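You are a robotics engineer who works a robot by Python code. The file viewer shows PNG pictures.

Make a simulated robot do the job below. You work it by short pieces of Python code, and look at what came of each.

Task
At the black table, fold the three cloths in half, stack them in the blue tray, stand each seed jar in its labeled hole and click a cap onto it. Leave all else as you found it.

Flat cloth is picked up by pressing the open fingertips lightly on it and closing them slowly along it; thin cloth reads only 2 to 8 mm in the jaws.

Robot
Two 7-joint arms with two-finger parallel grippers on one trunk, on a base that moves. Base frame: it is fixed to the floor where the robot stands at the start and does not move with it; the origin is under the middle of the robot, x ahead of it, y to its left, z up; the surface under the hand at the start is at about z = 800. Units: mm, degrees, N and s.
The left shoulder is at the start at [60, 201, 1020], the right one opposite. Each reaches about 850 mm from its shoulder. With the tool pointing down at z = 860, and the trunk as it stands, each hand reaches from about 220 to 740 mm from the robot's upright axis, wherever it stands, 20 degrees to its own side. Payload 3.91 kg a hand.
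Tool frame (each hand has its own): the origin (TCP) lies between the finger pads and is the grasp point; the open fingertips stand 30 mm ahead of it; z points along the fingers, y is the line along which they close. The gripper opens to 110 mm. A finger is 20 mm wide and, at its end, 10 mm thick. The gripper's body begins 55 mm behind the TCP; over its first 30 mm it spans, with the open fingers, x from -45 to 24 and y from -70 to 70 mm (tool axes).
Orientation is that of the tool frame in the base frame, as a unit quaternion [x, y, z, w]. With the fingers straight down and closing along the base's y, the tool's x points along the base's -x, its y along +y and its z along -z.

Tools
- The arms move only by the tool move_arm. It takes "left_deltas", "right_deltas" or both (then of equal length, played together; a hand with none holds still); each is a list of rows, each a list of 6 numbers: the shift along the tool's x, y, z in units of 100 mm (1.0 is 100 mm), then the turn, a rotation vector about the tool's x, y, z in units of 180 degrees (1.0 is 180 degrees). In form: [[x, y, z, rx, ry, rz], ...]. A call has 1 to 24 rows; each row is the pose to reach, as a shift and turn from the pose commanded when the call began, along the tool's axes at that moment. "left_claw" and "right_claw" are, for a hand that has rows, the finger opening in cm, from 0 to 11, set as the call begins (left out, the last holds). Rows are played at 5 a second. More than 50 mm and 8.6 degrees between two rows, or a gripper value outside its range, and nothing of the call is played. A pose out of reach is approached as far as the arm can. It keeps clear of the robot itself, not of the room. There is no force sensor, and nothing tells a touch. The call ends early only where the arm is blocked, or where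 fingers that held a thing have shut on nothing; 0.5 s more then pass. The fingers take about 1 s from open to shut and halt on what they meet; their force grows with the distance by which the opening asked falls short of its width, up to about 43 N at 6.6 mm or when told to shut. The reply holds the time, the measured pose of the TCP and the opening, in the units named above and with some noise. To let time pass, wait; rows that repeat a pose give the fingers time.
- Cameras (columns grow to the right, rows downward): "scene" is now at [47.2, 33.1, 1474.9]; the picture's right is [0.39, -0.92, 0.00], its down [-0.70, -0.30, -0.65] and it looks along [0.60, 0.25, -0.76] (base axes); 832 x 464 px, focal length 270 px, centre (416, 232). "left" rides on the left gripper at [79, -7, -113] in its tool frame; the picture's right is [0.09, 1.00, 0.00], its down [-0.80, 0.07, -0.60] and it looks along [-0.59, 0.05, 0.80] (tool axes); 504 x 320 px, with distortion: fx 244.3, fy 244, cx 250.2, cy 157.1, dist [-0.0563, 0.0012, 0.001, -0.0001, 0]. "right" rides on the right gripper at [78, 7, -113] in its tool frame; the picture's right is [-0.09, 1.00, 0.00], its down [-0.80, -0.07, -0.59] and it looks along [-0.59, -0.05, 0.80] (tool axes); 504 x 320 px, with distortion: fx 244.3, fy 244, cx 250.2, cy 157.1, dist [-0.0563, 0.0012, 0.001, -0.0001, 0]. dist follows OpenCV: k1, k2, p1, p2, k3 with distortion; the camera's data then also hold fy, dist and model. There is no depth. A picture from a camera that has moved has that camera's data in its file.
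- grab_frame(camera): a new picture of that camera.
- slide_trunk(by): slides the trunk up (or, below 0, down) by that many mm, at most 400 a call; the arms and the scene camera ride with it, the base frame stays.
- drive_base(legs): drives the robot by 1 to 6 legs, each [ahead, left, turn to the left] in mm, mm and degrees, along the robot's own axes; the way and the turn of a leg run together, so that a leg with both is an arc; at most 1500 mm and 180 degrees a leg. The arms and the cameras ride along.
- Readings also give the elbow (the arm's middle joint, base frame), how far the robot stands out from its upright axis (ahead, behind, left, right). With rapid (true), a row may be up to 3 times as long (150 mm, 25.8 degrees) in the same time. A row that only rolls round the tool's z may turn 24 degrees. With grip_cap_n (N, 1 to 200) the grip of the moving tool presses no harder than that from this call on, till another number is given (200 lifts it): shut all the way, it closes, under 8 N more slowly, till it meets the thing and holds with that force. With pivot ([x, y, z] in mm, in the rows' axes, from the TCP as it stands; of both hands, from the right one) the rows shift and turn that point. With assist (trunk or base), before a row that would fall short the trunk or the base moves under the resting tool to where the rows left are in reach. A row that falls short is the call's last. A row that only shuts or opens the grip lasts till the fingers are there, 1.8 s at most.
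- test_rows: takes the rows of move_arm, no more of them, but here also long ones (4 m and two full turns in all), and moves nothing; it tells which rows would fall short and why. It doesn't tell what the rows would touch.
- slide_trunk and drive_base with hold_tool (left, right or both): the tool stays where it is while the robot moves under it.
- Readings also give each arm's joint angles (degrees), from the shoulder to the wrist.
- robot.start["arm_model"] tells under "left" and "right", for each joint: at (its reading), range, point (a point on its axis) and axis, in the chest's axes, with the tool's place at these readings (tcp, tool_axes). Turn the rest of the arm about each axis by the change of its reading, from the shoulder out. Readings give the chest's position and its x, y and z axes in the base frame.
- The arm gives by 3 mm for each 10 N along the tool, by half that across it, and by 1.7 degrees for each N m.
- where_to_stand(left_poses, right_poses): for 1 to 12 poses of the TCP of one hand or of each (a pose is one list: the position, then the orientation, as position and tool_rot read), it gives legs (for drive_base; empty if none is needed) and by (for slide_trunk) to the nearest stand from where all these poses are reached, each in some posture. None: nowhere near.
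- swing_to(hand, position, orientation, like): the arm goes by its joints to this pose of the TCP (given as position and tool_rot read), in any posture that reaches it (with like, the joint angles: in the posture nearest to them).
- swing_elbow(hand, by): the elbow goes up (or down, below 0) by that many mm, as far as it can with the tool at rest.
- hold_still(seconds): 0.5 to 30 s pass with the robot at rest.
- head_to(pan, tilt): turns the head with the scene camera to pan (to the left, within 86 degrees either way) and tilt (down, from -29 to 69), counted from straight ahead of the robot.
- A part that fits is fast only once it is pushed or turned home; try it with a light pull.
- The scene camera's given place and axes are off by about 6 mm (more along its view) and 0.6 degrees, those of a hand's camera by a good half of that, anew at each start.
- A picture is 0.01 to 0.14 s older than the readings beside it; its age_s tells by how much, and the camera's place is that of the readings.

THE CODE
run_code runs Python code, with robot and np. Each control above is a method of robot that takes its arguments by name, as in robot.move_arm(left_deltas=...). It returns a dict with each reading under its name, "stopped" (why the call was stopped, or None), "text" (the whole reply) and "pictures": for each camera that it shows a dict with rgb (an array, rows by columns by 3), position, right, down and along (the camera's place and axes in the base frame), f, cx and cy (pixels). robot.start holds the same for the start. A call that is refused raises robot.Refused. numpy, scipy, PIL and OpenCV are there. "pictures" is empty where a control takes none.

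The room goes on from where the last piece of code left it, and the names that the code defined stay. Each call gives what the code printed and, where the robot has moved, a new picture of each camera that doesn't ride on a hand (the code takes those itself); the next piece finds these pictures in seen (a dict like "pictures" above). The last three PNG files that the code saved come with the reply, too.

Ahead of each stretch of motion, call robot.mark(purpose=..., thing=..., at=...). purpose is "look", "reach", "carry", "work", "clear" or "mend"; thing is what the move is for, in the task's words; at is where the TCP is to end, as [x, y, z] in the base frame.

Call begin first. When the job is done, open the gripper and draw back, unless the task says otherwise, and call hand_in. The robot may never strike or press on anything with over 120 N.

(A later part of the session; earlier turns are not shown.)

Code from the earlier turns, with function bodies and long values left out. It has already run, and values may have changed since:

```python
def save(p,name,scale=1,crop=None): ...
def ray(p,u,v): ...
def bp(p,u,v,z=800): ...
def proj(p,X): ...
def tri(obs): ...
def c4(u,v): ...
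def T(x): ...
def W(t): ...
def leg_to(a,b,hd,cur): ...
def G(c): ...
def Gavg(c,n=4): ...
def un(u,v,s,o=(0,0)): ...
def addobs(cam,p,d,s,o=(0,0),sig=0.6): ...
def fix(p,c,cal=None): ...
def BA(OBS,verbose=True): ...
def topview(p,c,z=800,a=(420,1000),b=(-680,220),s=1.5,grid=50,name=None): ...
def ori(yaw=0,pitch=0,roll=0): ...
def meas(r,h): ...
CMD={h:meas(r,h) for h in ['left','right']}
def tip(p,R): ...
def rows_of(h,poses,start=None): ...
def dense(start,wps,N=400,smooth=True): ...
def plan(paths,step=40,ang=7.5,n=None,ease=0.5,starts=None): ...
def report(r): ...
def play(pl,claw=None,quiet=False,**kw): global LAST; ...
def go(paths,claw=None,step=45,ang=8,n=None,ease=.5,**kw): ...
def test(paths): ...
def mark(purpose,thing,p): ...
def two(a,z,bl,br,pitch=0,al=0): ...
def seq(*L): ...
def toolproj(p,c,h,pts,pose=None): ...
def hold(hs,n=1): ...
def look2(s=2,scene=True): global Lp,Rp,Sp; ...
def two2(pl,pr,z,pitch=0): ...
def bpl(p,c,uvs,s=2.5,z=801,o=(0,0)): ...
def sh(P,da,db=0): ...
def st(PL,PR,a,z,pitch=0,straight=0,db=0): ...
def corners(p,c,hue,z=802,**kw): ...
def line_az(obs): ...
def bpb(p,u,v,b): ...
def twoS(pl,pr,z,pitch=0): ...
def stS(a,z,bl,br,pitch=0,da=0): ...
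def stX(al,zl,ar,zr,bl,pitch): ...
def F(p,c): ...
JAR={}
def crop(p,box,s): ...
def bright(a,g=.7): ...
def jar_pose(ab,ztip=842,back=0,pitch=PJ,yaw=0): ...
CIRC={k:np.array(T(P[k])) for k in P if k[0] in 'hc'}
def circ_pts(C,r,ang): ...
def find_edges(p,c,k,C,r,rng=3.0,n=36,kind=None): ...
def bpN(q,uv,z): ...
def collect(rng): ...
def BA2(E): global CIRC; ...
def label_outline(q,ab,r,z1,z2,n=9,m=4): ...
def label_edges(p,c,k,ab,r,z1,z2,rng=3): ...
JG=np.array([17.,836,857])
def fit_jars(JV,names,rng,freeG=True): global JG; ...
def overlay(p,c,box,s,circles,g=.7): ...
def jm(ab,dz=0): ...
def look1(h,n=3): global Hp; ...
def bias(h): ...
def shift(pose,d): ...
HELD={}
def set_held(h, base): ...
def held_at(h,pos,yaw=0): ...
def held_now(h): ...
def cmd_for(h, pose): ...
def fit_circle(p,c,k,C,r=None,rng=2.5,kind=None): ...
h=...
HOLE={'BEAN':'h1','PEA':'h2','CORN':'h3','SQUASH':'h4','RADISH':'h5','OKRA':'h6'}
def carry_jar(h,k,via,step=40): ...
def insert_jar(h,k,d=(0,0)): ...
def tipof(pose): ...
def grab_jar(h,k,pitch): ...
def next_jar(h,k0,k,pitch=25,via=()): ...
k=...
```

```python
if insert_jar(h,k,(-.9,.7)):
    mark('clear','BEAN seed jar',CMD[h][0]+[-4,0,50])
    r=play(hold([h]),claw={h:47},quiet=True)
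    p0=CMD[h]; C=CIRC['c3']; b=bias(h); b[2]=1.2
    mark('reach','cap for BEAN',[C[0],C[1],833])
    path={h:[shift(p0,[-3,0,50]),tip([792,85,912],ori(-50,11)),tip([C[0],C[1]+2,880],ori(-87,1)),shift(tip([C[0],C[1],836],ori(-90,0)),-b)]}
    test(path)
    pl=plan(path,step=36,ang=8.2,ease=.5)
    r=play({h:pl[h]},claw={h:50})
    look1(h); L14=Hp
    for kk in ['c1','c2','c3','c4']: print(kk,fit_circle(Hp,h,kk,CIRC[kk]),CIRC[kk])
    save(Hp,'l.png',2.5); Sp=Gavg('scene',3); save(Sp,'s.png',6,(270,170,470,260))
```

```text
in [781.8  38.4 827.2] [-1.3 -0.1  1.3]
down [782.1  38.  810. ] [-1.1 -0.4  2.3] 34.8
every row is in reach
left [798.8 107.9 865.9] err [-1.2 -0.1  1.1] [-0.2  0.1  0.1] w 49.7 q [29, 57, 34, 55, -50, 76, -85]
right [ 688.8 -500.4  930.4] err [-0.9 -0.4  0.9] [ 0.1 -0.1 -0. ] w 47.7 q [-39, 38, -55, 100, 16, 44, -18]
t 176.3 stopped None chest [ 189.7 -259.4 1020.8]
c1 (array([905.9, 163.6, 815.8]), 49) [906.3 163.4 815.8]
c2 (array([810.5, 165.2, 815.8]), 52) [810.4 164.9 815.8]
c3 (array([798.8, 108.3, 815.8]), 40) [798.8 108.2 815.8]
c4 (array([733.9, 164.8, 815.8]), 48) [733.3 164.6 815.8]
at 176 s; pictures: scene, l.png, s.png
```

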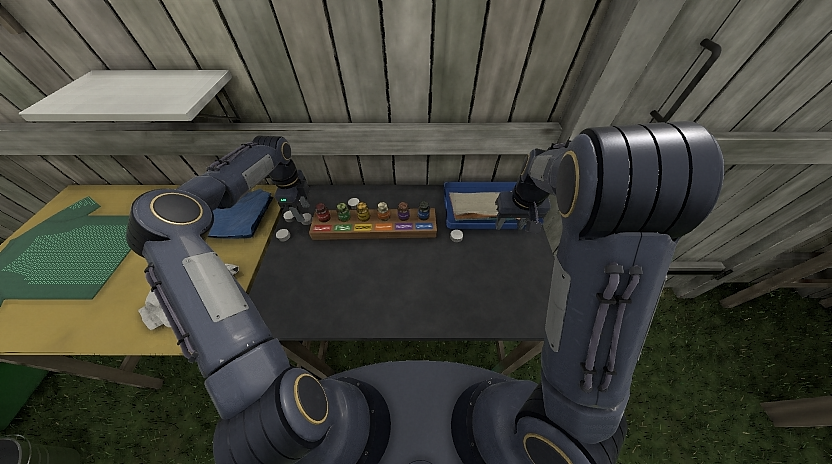

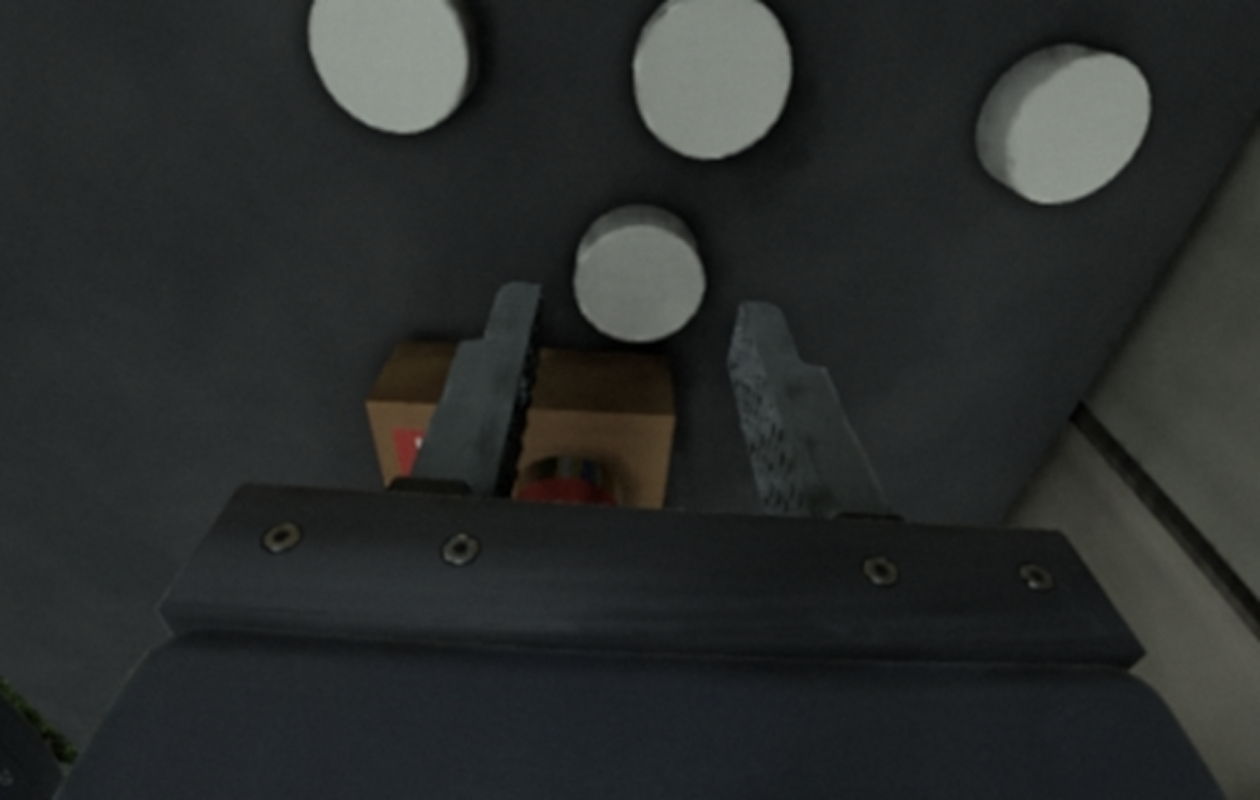

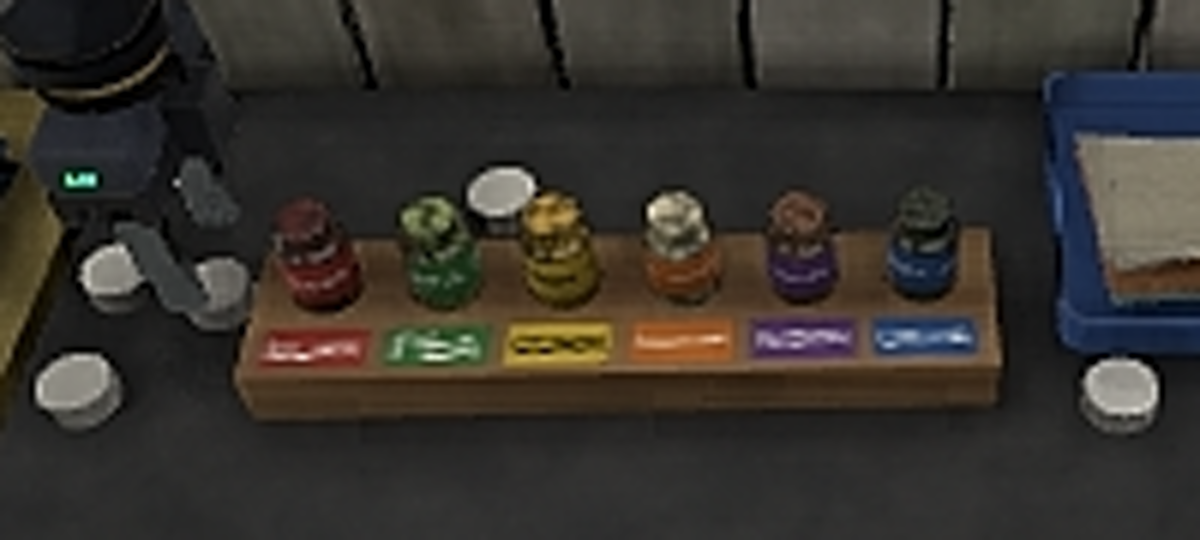

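```python
def grab_cap(h,kc,C,ztip=803.5,yaw=0,pitch=0,force=30):
    R=ori(yaw,pitch); gp=cmd_for(h,tip([C[0],C[1],ztip],R))
    mark('reach','cap',gp[0])
    r=go({h:[gp]},step=16,ease=1,quiet=True); print('at',tipof(meas(r,h)),bias(h),r['stopped'])
    r=play(hold([h]),claw={h:0},grip_cap_n=force,quiet=True); print('grip',r[h+'_grip_width'],bias(h))
    look1(h,2); C2,n=fit_circle(Hp,h,kc,C); print('cap in hand',C2,n)
    set_held(h,[C[0],C[1],800]); print('held',HELD[h][0]); return 34<r[h+'_grip_width']<40
JIN={}
def fit_rack_jar(p,h,k):
    global JG
    old=JG.copy(); JG=old+[0,10,10]; JAR[k]=np.r_[CIRC[HOLE[k]][:2],885]
    try:
        for rng in (3,2): fit_jars([(h,p)],[k],rng,False)
    finally: JG=old
    return JAR[k][:2]-CIRC[HOLE[k]][:2]
def carry_cap(h,k,via,step=40,yaws=None,zh=896):
    Hh=CIRC[HOLE[k]]; pts=via+[[Hh[0],Hh[1],zh+10],[Hh[0],Hh[1],zh]]; yaws=yaws or [0]*len(pts)
    wp=[cmd_for(h,held_at(h,x,y)) for x,y in zip(pts,yaws)]
    mark('carry','cap for '+k,held_at(h,[Hh[0],Hh[1],875],yaws[-1])[0])
    r=go({h:wp},step=step,ease=.85)
    look1(h); b0,ax=held_now(h); print('cap',b0,np.round(ax,3).tolist(),'top seen',fit_circle(Hp,h,'c',b0+[0,0,15.8]))
    print('jar off hole',fit_rack_jar(Hp,h,k))
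    for kk in HOLE.values():
        C,n=fit_circle(Hp,h,kk,CIRC[kk])
        if n>20: print(kk,C-CIRC[kk],n)
    save(overlay(Hp,h,(180,10,340,180),5,jm(JAR[k],10)[1:]+[(b0,19,(255,0,0)),(b0+[0,0,15.8],19,(255,0,0))]),'z.png')
C=np.array([798.8,108.3,815.8]); k='BEAN'
if grab_cap(h,'c3',C,yaw=-90):
    carry_cap(h,k,[[798,106,860],[792,80,908]],step=32)
```

```text
at [798.9 107.9 803.8] [-1.1 -0.6  1.4] None
grip 36.1 [-1.6 -0.9  1.2]
cap in hand None 0
held [ 0.8  0.  33.6]
left [782.5  37.4 929.6] err [-1.  -0.5  1.2] [-0.2  0.   0.2] w 36.1 q [24, 49, 37, 64, -48, 80, -75]
right [ 689.  -500.6  930.4] err [-0.8 -0.6  0.9] [ 0.1 -0.1 -0. ] w 47.7 q [-39, 37, -55, 99, 16, 44, -18]
t 180.5 stopped None chest [ 189.7 -259.6 1019.3]
cap [782.5  38.3 896. ] [-0.0, 0.0, 1.0] top seen (array([782. ,  38.1, 911.8]), 12)
rms 0.0 [ 18.6 843.4 869.7] {'BEAN': (array([781.9,  37.8]), 0)}
rms 0.0 [ 18.6 843.4 869.7] {'BEAN': (array([781.9,  37.8]), 0)}
jar off hole [0. 0.]
h1 [1.3 0.6 0. ] 21
at 181 s; pictures: scene, z.png
```

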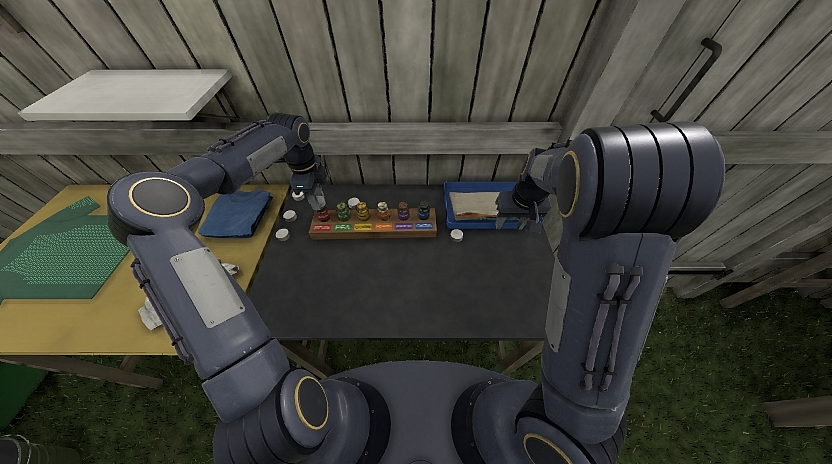

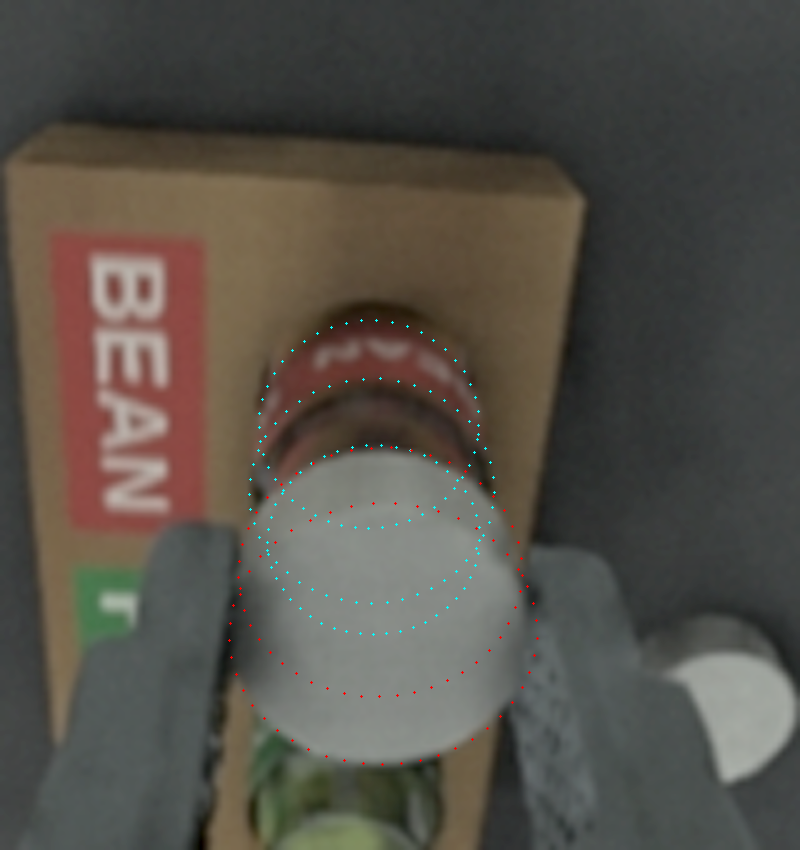

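```python
tg=cmd_for(h,held_at(h,[782.4,37.5,890])); e0=bias(h)[2]
def press_to(z,n=2):
    r=go({h:[shift(tg,[0,0,z-890])]},n=n,ease=0,quiet=True); b0,ax=held_now(h)
    print('cmd',z,'cap',b0,'F~',round((bias(h)[2]-e0)/.3,1),'tilt',np.round(np.degrees(ax[:2]),1).tolist(),'w',r[h+'_grip_width'],r['stopped']); return b0[2]
press_to(880,4); P1=G(h)
press_to(874); P2=G(h)
save(np.hstack([bright(crop(p,(200,60,310,180),5)) for p in (P1,P2)]),'z.png')
```

```text
cmd 880 cap [782.3  36.9 880.6] F~ 2.0 tilt [-0.0, 0.0] w 36.1 None
cmd 874 cap [782.5  37.  877.3] F~ 11.0 tilt [-0.1, -0.1] w 36.1 None
at 182 s; pictures: scene, z.png
```

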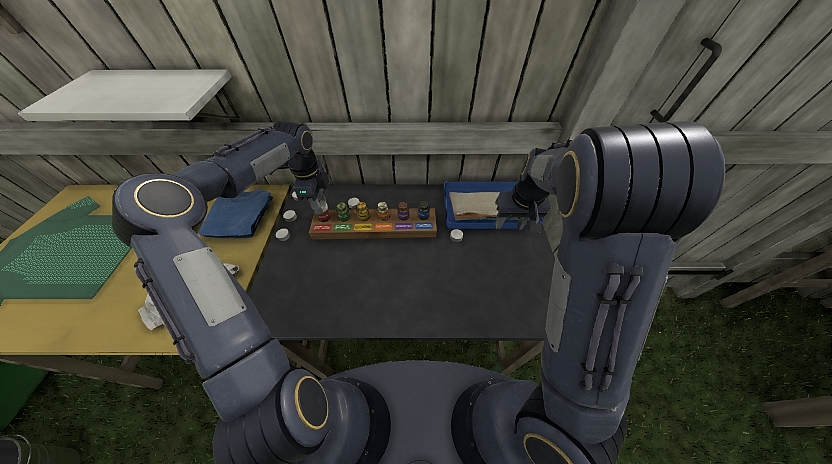

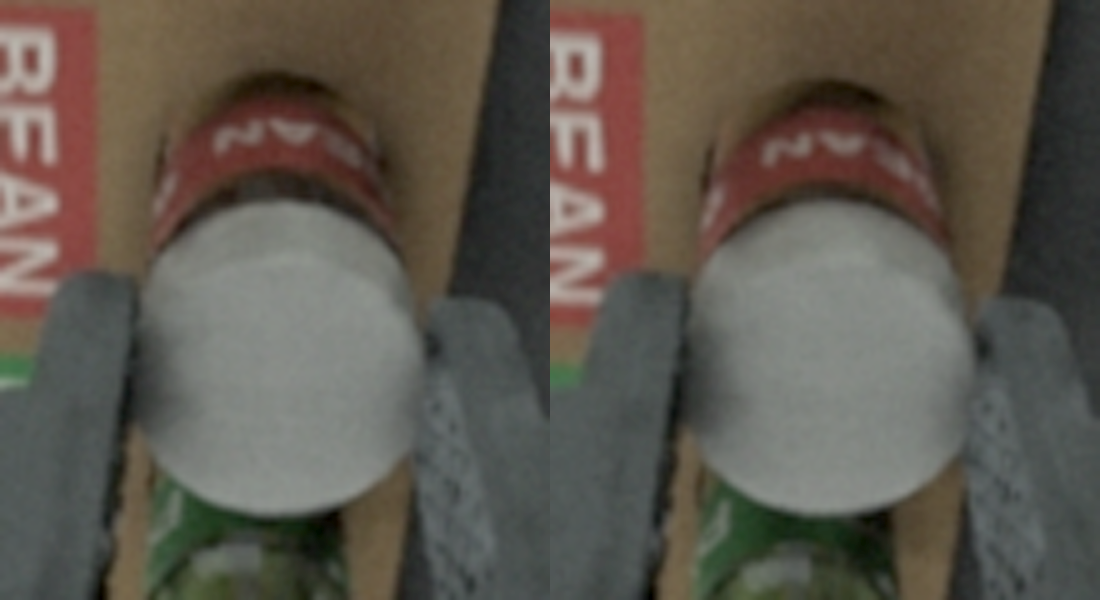

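```python
z1=press_to(869); P1=G(h)
z2=press_to(863); P2=G(h)
save(np.hstack([bright(crop(p,(200,60,310,180),5)) for p in (P1,P2)]),'z.png')
```

```text
cmd 869 cap [782.9  36.8 877. ] F~ 26.7 tilt [-0.3, -0.1] w 36.1 None
cmd 863 cap [782.8  37.3 876. ] F~ 43.3 tilt [-0.2, -0.3] w 36.1 None
at 184 s; pictures: scene, z.png
```

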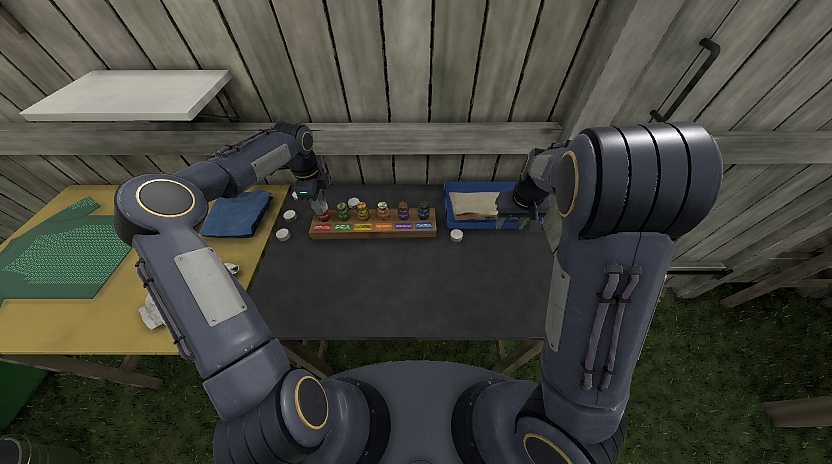

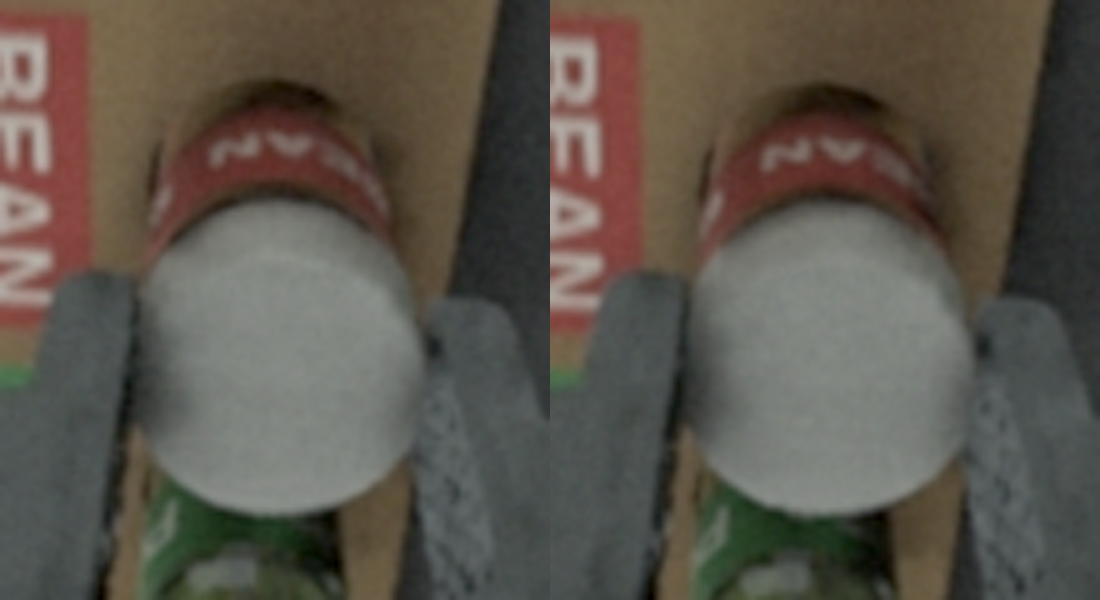

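```python
z3=press_to(861,1); P1=G(h)
mark('work','cap for BEAN',CMD[h][0]+[0,0,22])
z4=press_to(883,3); P2=G(h)
save(np.hstack([bright(crop(p,(200,60,310,180),5)) for p in (P1,P2)]),'z.png')
Sp=Gavg('scene',3); save(Sp,'s.png',10,(290,180,380,250))
```

```text
cmd 861 cap [783.   37.  875.8] F~ 49.3 tilt [-0.5, -0.2] w 36.1 None
cmd 883 cap [782.   37.6 883.5] F~ 1.7 tilt [-0.0, 0.0] w 36.1 None
at 185 s; pictures: scene, z.png, s.png
```

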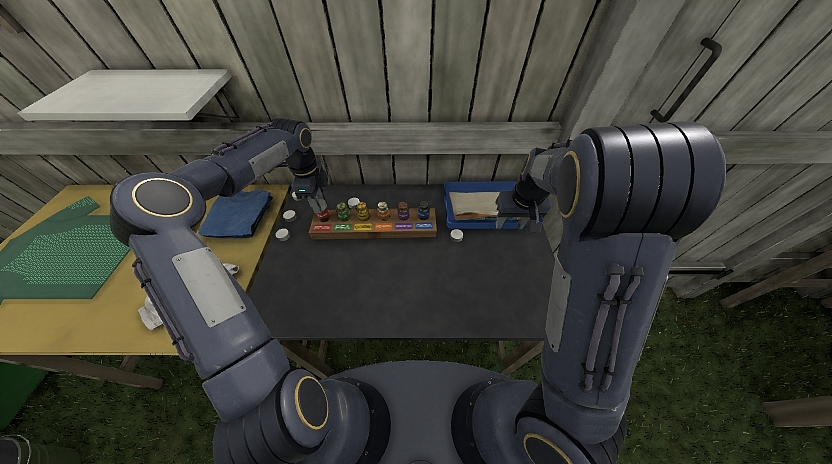

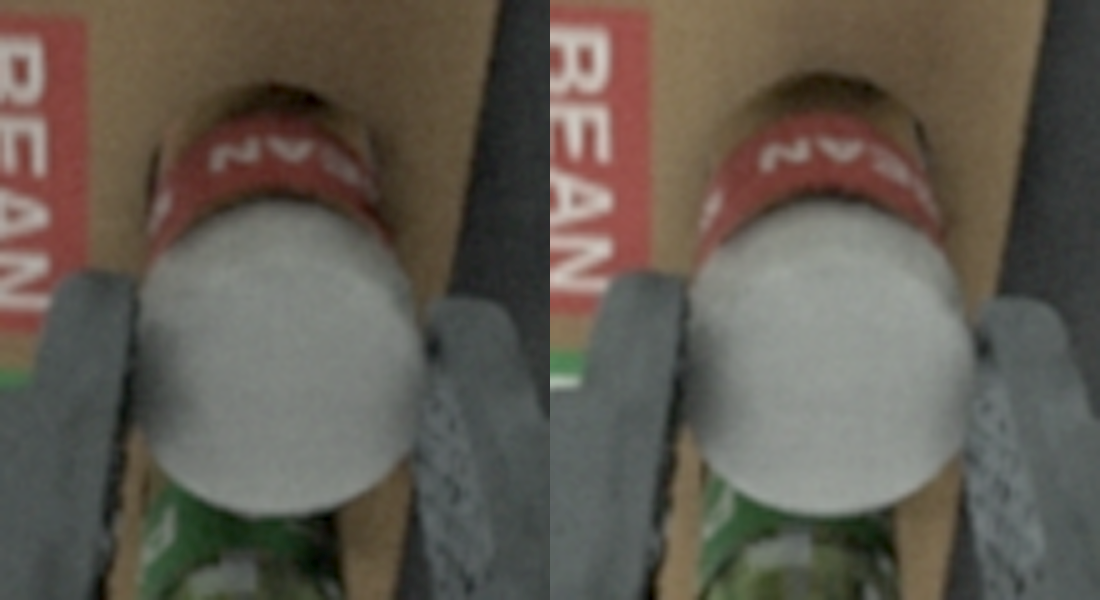

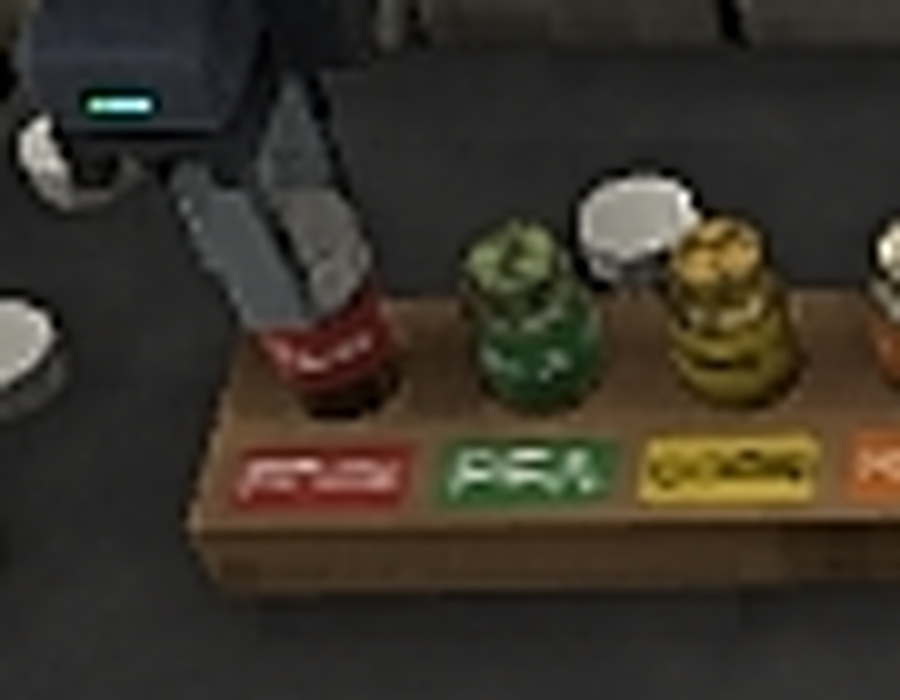

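```python
ZSEAT=876
def set_back_and_release(k):
    press_to(875,2)
    mark('clear','cap on '+k,CMD[h][0]+[0,0,30])
    r=play(hold([h]),claw={h:50},quiet=True)
def to_cap(h,kc,via,yaw,pitch=0,k='',zh=836):
    p0=CMD[h]; C=CIRC[kc]; b=bias(h); b[2]=1.2; R=ori(yaw,pitch)
    mark('reach','cap for '+k,tip([C[0],C[1],804],R)[0])
    pre=shift(tip(np.array([C[0],C[1],804])-(zh-804)*R[:,2],R),-b)
    path={h:[shift(p0,[0,0,26])]+via+[pre]}
    r=play(plan(path,step=38,ang=8.2,ease=.7))
    look1(h); C2,n=fit_circle(Hp,h,kc,C); print(kc,C2,n,C)
    save(overlay(Hp,h,(180,40,340,180),4,[(C if C2 is None else C2,19,(255,0,0))]),'z0.png')
    return C2 if n>25 and np.linalg.norm(C2-C)<2 else None
set_back_and_release('BEAN')
k='PEA'
C=to_cap(h,'c4',[tip([748,135,898],ori(-90,0))],-90,0,k)
if C is not None and grab_cap(h,'c4',C,yaw=-90):
    carry_cap(h,k,[[735,158,862],[748,95,910],[776,10,914]])
```

```text
cmd 875 cap [782.2  37.3 876.1] F~ 3.7 tilt [-0.0, 0.0] w 36.1 None
left [732.8 163.9 865.9] err [-1.6 -0.8  1.1] [ 0.1 -0.1 -0.1] w 49.9 q [41, 47, 35, 70, -48, 70, -88]
right [ 688.9 -500.2  930.5] err [-0.9 -0.2  1. ] [ 0.  -0.1 -0.2] w 47.7 q [-39, 37, -55, 99, 16, 44, -18]
t 189.1 stopped None chest [ 189.4 -259.3 1019.5]
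c4 [733.2 165.1 815.8] 57 [733.3 164.6 815.8]
at [733.3 165.  803.9] [-1.4 -0.8  1.5] None
grip 36.5 [-1.3 -0.3  1.4]
cap in hand None 0
held [-0.3 -0.  33.8]
left [784.2 -24.3 930.6] err [-0.8 -0.9  2.2] [-0.1  0.1  0. ] w 36.5 q [18, 51, 36, 65, -48, 79, -68]
right [ 688.8 -500.7  930.3] err [-1.  -0.7  0.8] [ 0.1 -0.1 -0. ] w 47.7 q [-39, 37, -55, 99, 16, 44, -18]
t 193.9 stopped None chest [ 189.6 -259.7 1020.1]
cap [784.1 -24.7 896.8] [-0.0, 0.0, 1.0] top seen (array([783.7, -25.3, 912.6]), 17)
rms 0.0 [ 18.6 843.4 869.7] {'PEA': (array([783.5, -24.2]), 0)}
rms 0.0 [ 18.6 843.4 869.7] {'PEA': (array([783.5, -24.2]), 0)}
jar off hole [0. 0.]
at 194 s; pictures: scene, z0.png, z.png
```

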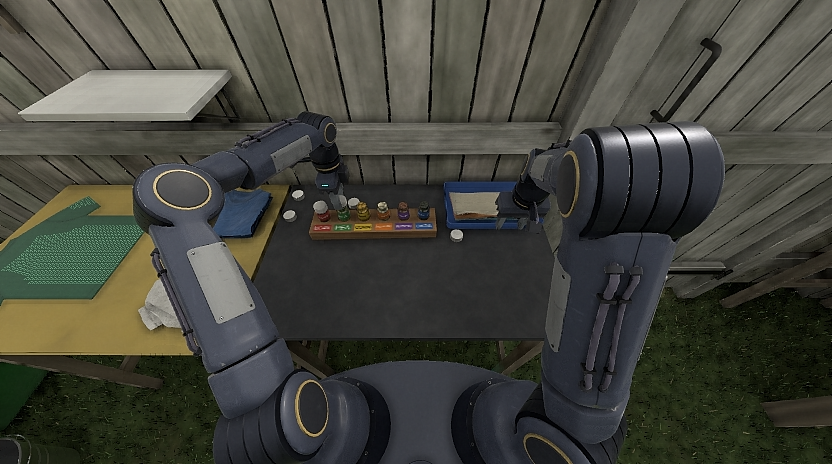

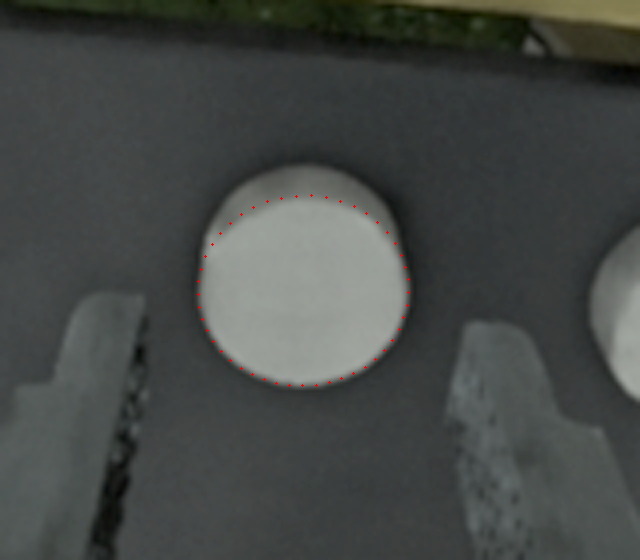

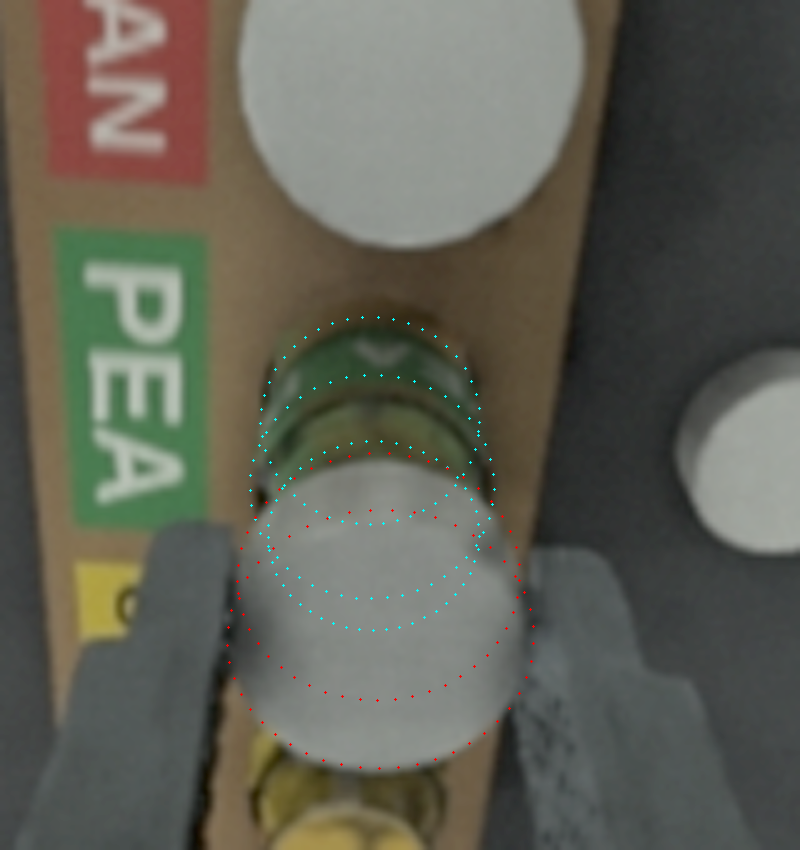

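```python
def press_cap(k,ab,yaw=0,zp=862):
    global tg,e0
    tg=cmd_for(h,held_at(h,[ab[0],ab[1],890],yaw)); e0=bias(h)[2]
    mark('work','cap for '+k,held_at(h,[ab[0],ab[1],876],yaw)[0])
    r=play({h:[shift(tg,[0,0,2]),shift(tg,[0,0,-2]),shift(tg,[0,0,-6]),shift(tg,[0,0,-11])]},quiet=True)
    b0,ax=held_now(h); print('on neck',b0,bias(h)[2]-e0)
    if b0[2]>881.2: print('NOT ON'); save(G(h),'z.png',2); return False
    z=press_to(zp,4); P1=Gavg(h,2)
    z2=press_to(882.5,3); P2=Gavg(h,2)
    a,b=[bright(crop(p,(200,50,310,180),5)) for p in (P1,P2)]
    save(np.hstack([a,b]),'z.png'); return True
press_cap(k,(784.0,-25.2))
```

```text
on neck [784.1 -25.  878. ] -1.0005799857269722
cmd 862 cap [784.5 -25.5 871.1] F~ 30.3 tilt [-0.6, 0.0] w 36.7 None
cmd 882.5 cap [783.8 -25.2 881.5] F~ -3.3 tilt [-0.1, -0.1] w 36.5 None
at 198 s; pictures: scene, z.png
```

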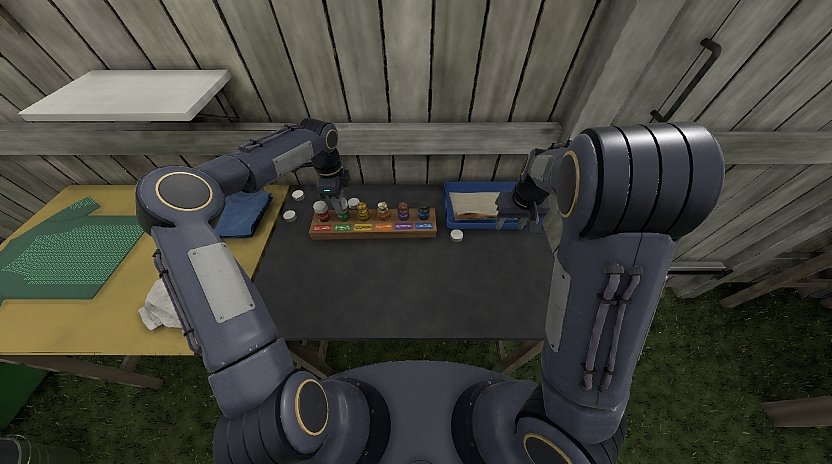

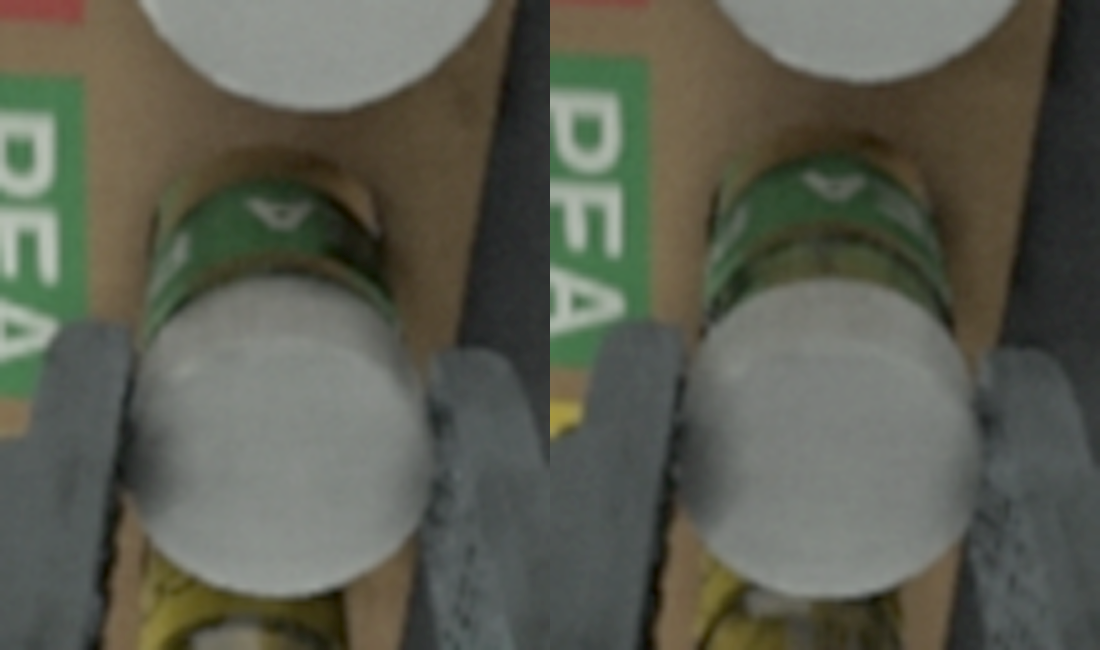

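```python
def cap_slip(p,h):
    # how far the cap's top has moved up in the fingers, from the far half of its rim
    b0,ax=held_now(h); best=[]
    for dz in np.arange(-2,12,1.):
        C=b0+[0,0,15.8+dz]; e=find_edges(p,h,'c',C,18.85,1.5,n=72)
        if len(e)>8:
            X=bpN(fix(p,h),e,C[2])[:,:2]; best.append((round(float(np.median(np.abs(np.linalg.norm(X-C[:2],axis=1)-18.85))),2),dz,len(e)))
    return sorted(best)[:3]
print(cap_slip(Gavg(h,2),h))
o,Rr=HELD[h]; HELD[h]=(o-[0,0,5.8],Rr)
mark('mend','cap for PEA',held_at(h,[784,-25.2,876])[0])
tg=cmd_for(h,held_at(h,[783.9,-25.2,890])); e0=bias(h)[2]
r=play({h:[shift(tg,[0,0,1]),shift(tg,[0,0,3])]},claw={h:0},grip_cap_n=200,quiet=True); print(r[h+'_grip_width'],held_now(h)[0])
z=press_to(861.5,7); P1=Gavg(h,2)
print(cap_slip(P1,h))
save(bright(crop(P1,(200,50,310,180),5)),'z.png')
```

```text
[]
36.3 [783.8 -24.1 893.3]
cmd 861.5 cap [784.5 -25.2 875.3] F~ 46.0 tilt [-0.5, -0.1] w 36.3 None
[(0.36, np.float64(0.0), 16), (0.44, np.float64(1.0), 17), (0.95, np.float64(-1.0), 9)]
at 200 s; pictures: scene, z.png
```

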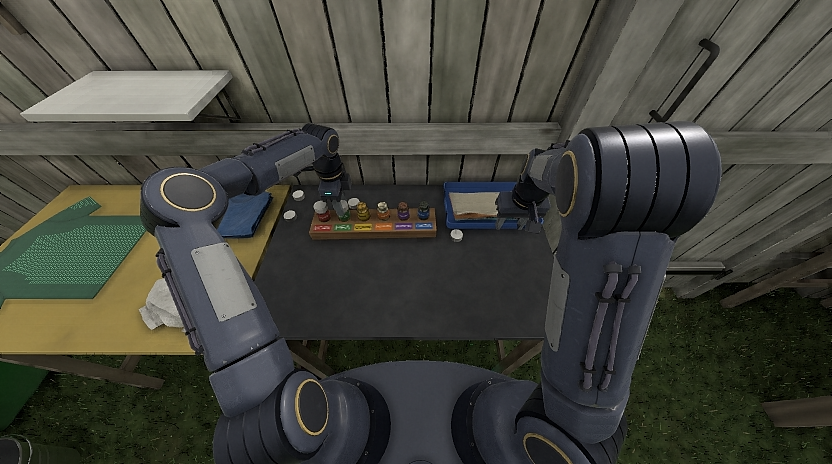

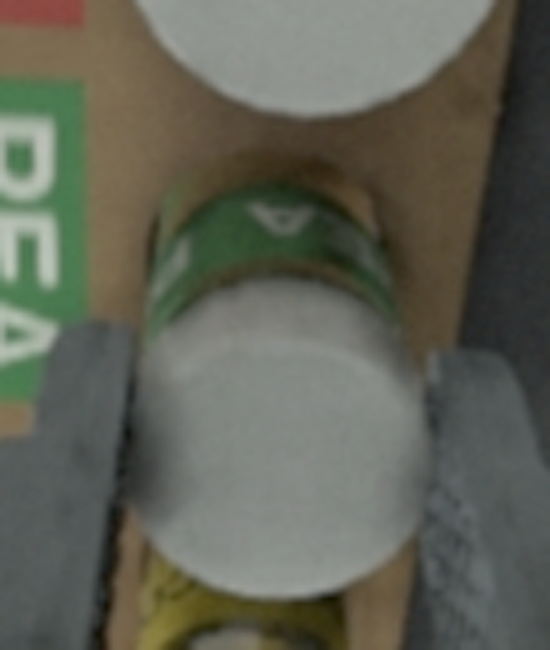

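```python
mark('work','cap for PEA',CMD[h][0]+[0,0,21])
z2=press_to(882.5,3); P2=Gavg(h,2)
save(np.hstack([bright(crop(p,(200,50,310,180),5)) for p in (P1,P2)]),'z.png')
```

```text
cmd 882.5 cap [783.8 -24.4 882.4] F~ -0.3 tilt [-0.0, 0.0] w 36.3 None
at 201 s; pictures: scene, z.png
```

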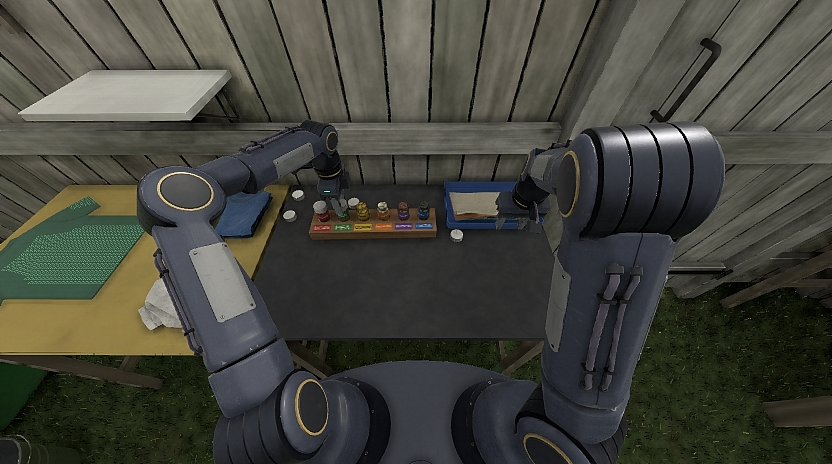

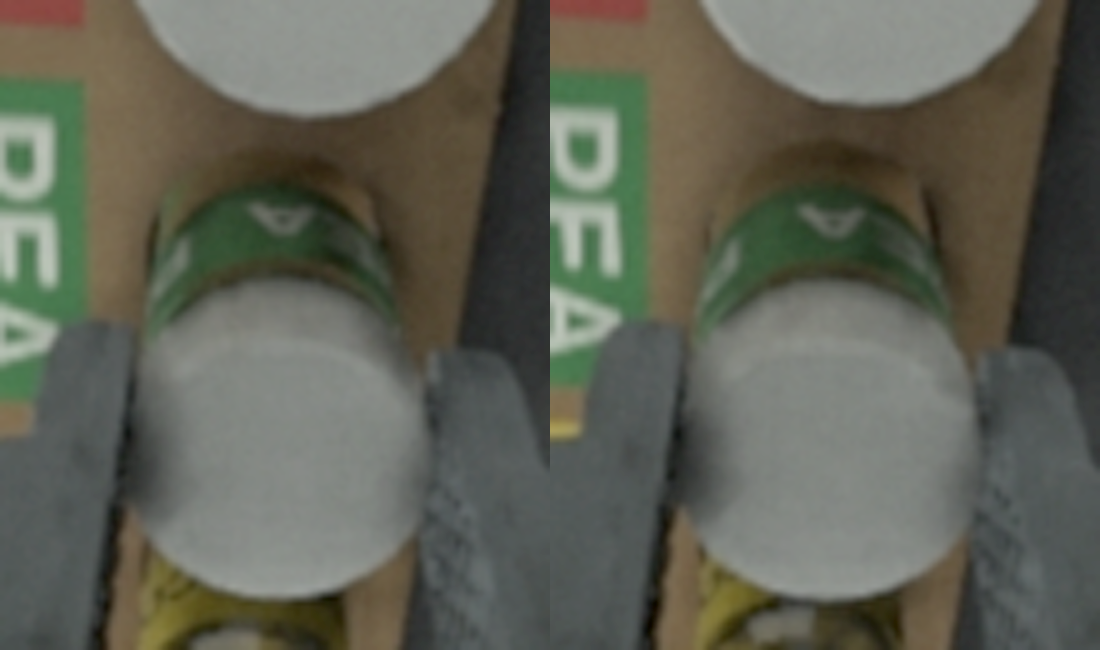

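```python
def set_back_and_release(k,z=874.8):
    press_to(z,2)
    mark('clear','cap on '+k,CMD[h][0]+[0,0,30])
    r=play(hold([h]),claw={h:50},quiet=True)
def to_cap(h,kc,via,yaw,pitch=0,k='',zh=836,rise=26):
    p0=CMD[h]; C=CIRC[kc]; b=bias(h); b[2]=1.2; R=ori(yaw,pitch)
    mark('reach','cap for '+k,tip([C[0],C[1],804],R)[0])
    pre=shift(tip(np.array([C[0],C[1],804])-(zh-804)*R[:,2],R),-b)
    path={h:[shift(p0,[0,0,rise])]+via+[pre]}
    r=play(plan(path,step=38,ang=8.2,ease=.7))
    look1(h); C2,n=fit_circle(Hp,h,kc,C); print(kc,C2,n,C)
    save(overlay(Hp,h,(180,40,340,180),4,[(C if C2 is None else C2,19,(255,0,0))]),'z0.png')
    return C2 if n>25 and np.linalg.norm(C2-C)<2 else None
set_back_and_release('PEA',874.3)
k='CORN'
C=to_cap(h,'c2',[tip([792,50,912],ori(-90,0)),tip([807,145,892],ori(-90,0))],-90,0,k,rise=32)
if C is not None and grab_cap(h,'c2',C,ztip=802.5,yaw=-90,force=200):
    carry_cap(h,k,[[809,158,862],[800,95,910],[788,-40,914]])
```

```text
cmd 874.3 cap [783.8 -24.6 875.5] F~ 4.0 tilt [-0.0, 0.0] w 36.3 None
left [810.  164.1 866.7] err [-1.5 -0.8  1.9] [-0.1  0.2  0.1] w 50.4 q [31, 61, 35, 43, -50, 81, -95]
right [ 688.8 -500.4  930.4] err [-0.9 -0.4  0.9] [ 0.  -0.1 -0.2] w 47.7 q [-39, 37, -55, 99, 16, 44, -18]
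t 206.0 stopped None chest [ 189.7 -259.4 1019.9]
c2 [810.6 164.9 815.8] 46 [810.4 164.9 815.8]
at [810.9 165.2 802. ] [-1.3 -0.6  1.4] None
grip 36.5 [-1.3 -0.7  2.1]
cap in hand None 0
held [-0.2 -0.  32.7]
left [785.2 -85.5 928.1] err [-1.2 -0.3  1.5] [-0.   0.3  0. ] w 36.3 q [12, 53, 37, 65, -49, 79, -61]
right [ 688.9 -500.8  930.3] err [-0.9 -0.8  0.8] [ 0.1 -0.1 -0. ] w 47.7 q [-39, 37, -55, 99, 16, 44, -18]
t 211.9 stopped None chest [ 189.7 -260.  1019.7]
cap [785.2 -85.7 895.4] [0.002, 0.001, 1.0] top seen (array([785. , -85. , 911.2]), 14)
rms 1.7030841709550568 [ 18.6 843.4 869.7] {'CORN': (array([786.4, -86.8]), 1)}
rms 1.6436524732728746 [ 18.6 843.4 869.7] {'CORN': (array([786.5, -86.4]), 1)}
jar off hole [ 1.4 -0.3]
at 212 s; pictures: scene, z0.png, z.png
```

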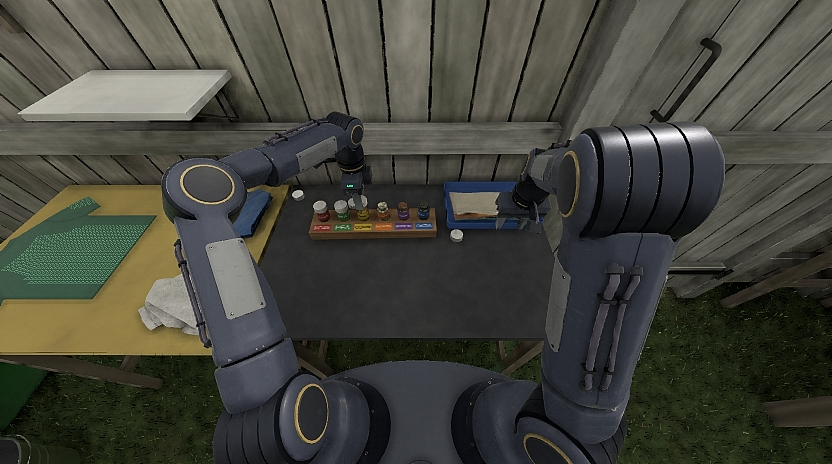

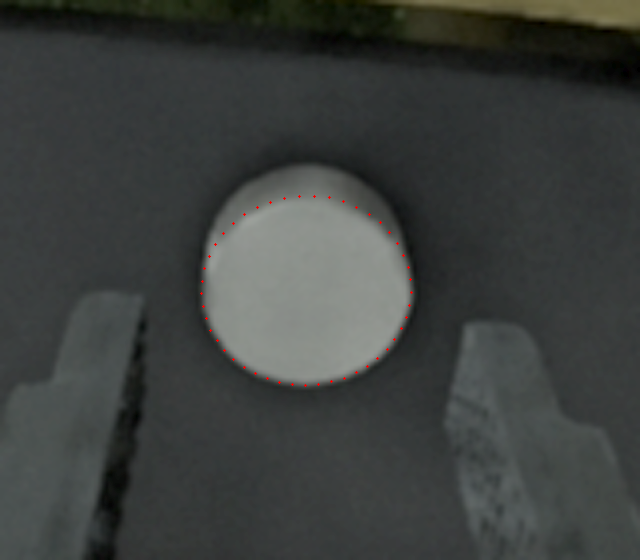

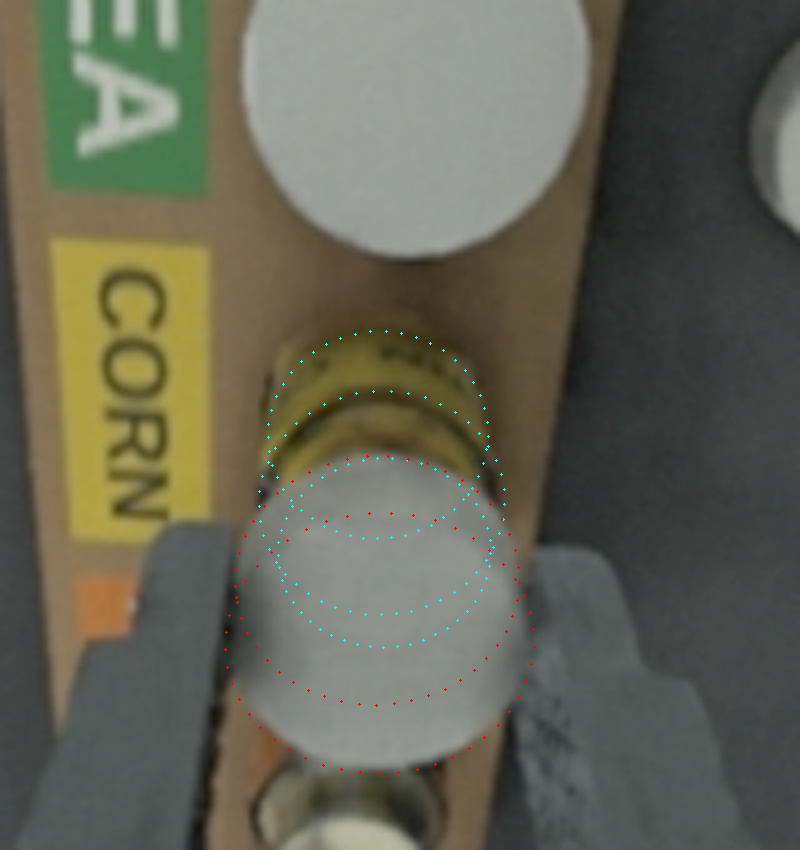

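```python
press_cap(k,(785.7,-86.7),zp=861.3)
```

```text
on neck [785.6 -86.7 878.6] -0.3998334410442794
cmd 861.3 cap [786.1 -87.  875.1] F~ 46.0 tilt [-0.5, -0.1] w 36.5 None
cmd 882.5 cap [785.7 -86.3 882.1] F~ -1.3 tilt [-0.2, 0.0] w 36.5 None
at 215 s; pictures: scene, z.png
```

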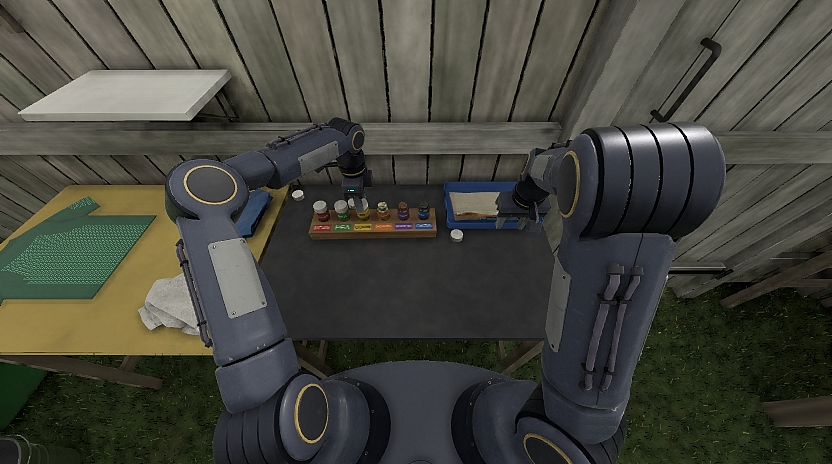

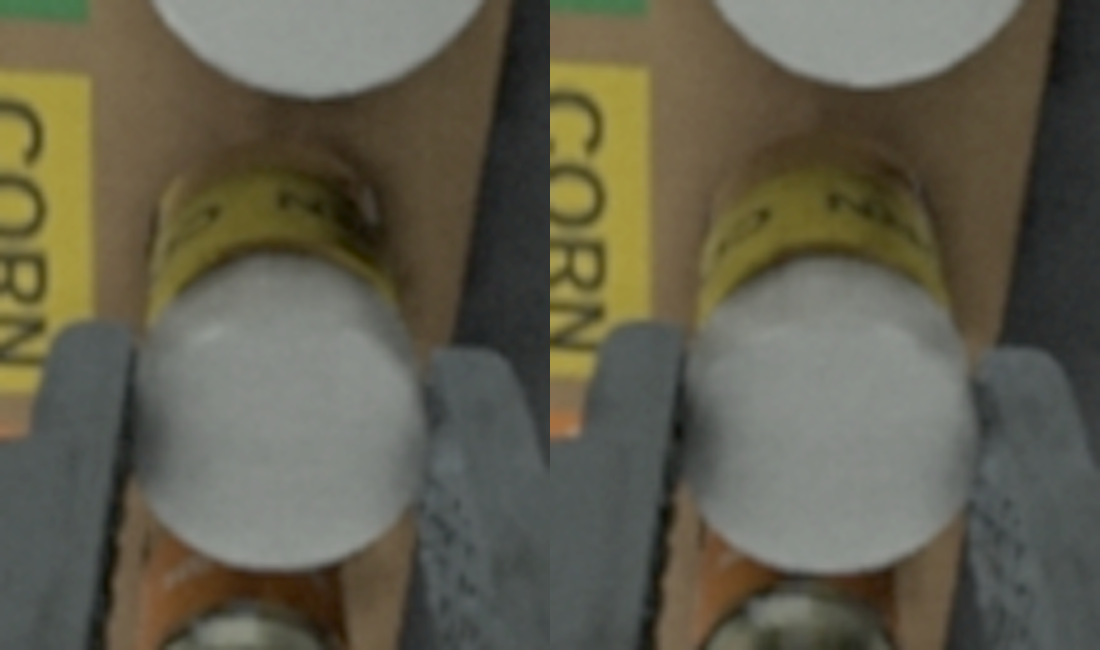

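```python
set_back_and_release('CORN',874.3)
k='SQUASH'
C=to_cap(h,'c5',[tip([808,-62,916],ori(-48,4)),tip([848,-41,900],ori(-8,8))],0,8,k,rise=27)
if C is not None and grab_cap(h,'c5',C,ztip=803.2,yaw=0,pitch=8,force=200):
    carry_cap(h,k,[[862,-42,860],[838,-85,908],[800,-136,913]],step=36)
```

```text
cmd 874.3 cap [785.7 -86.3 875. ] F~ 2.3 tilt [-0.2, -0.1] w 36.5 None
left [860.5 -35.9 864.8] err [-1.   0.4  0.6] [-0.2  0.3  0. ] w 50.6 q [9, 61, 20, 52, -42, 66, 15]
right [ 688.8 -500.8  930.3] err [-1.  -0.8  0.8] [ 0.1 -0.1 -0. ] w 47.7 q [-39, 37, -55, 99, 16, 44, -18]
t 220.6 stopped None chest [ 189.9 -259.9 1019.3]
c5 None 0 [868.8 -36.3 815.8]
at 221 s; pictures: scene, z0.png
```

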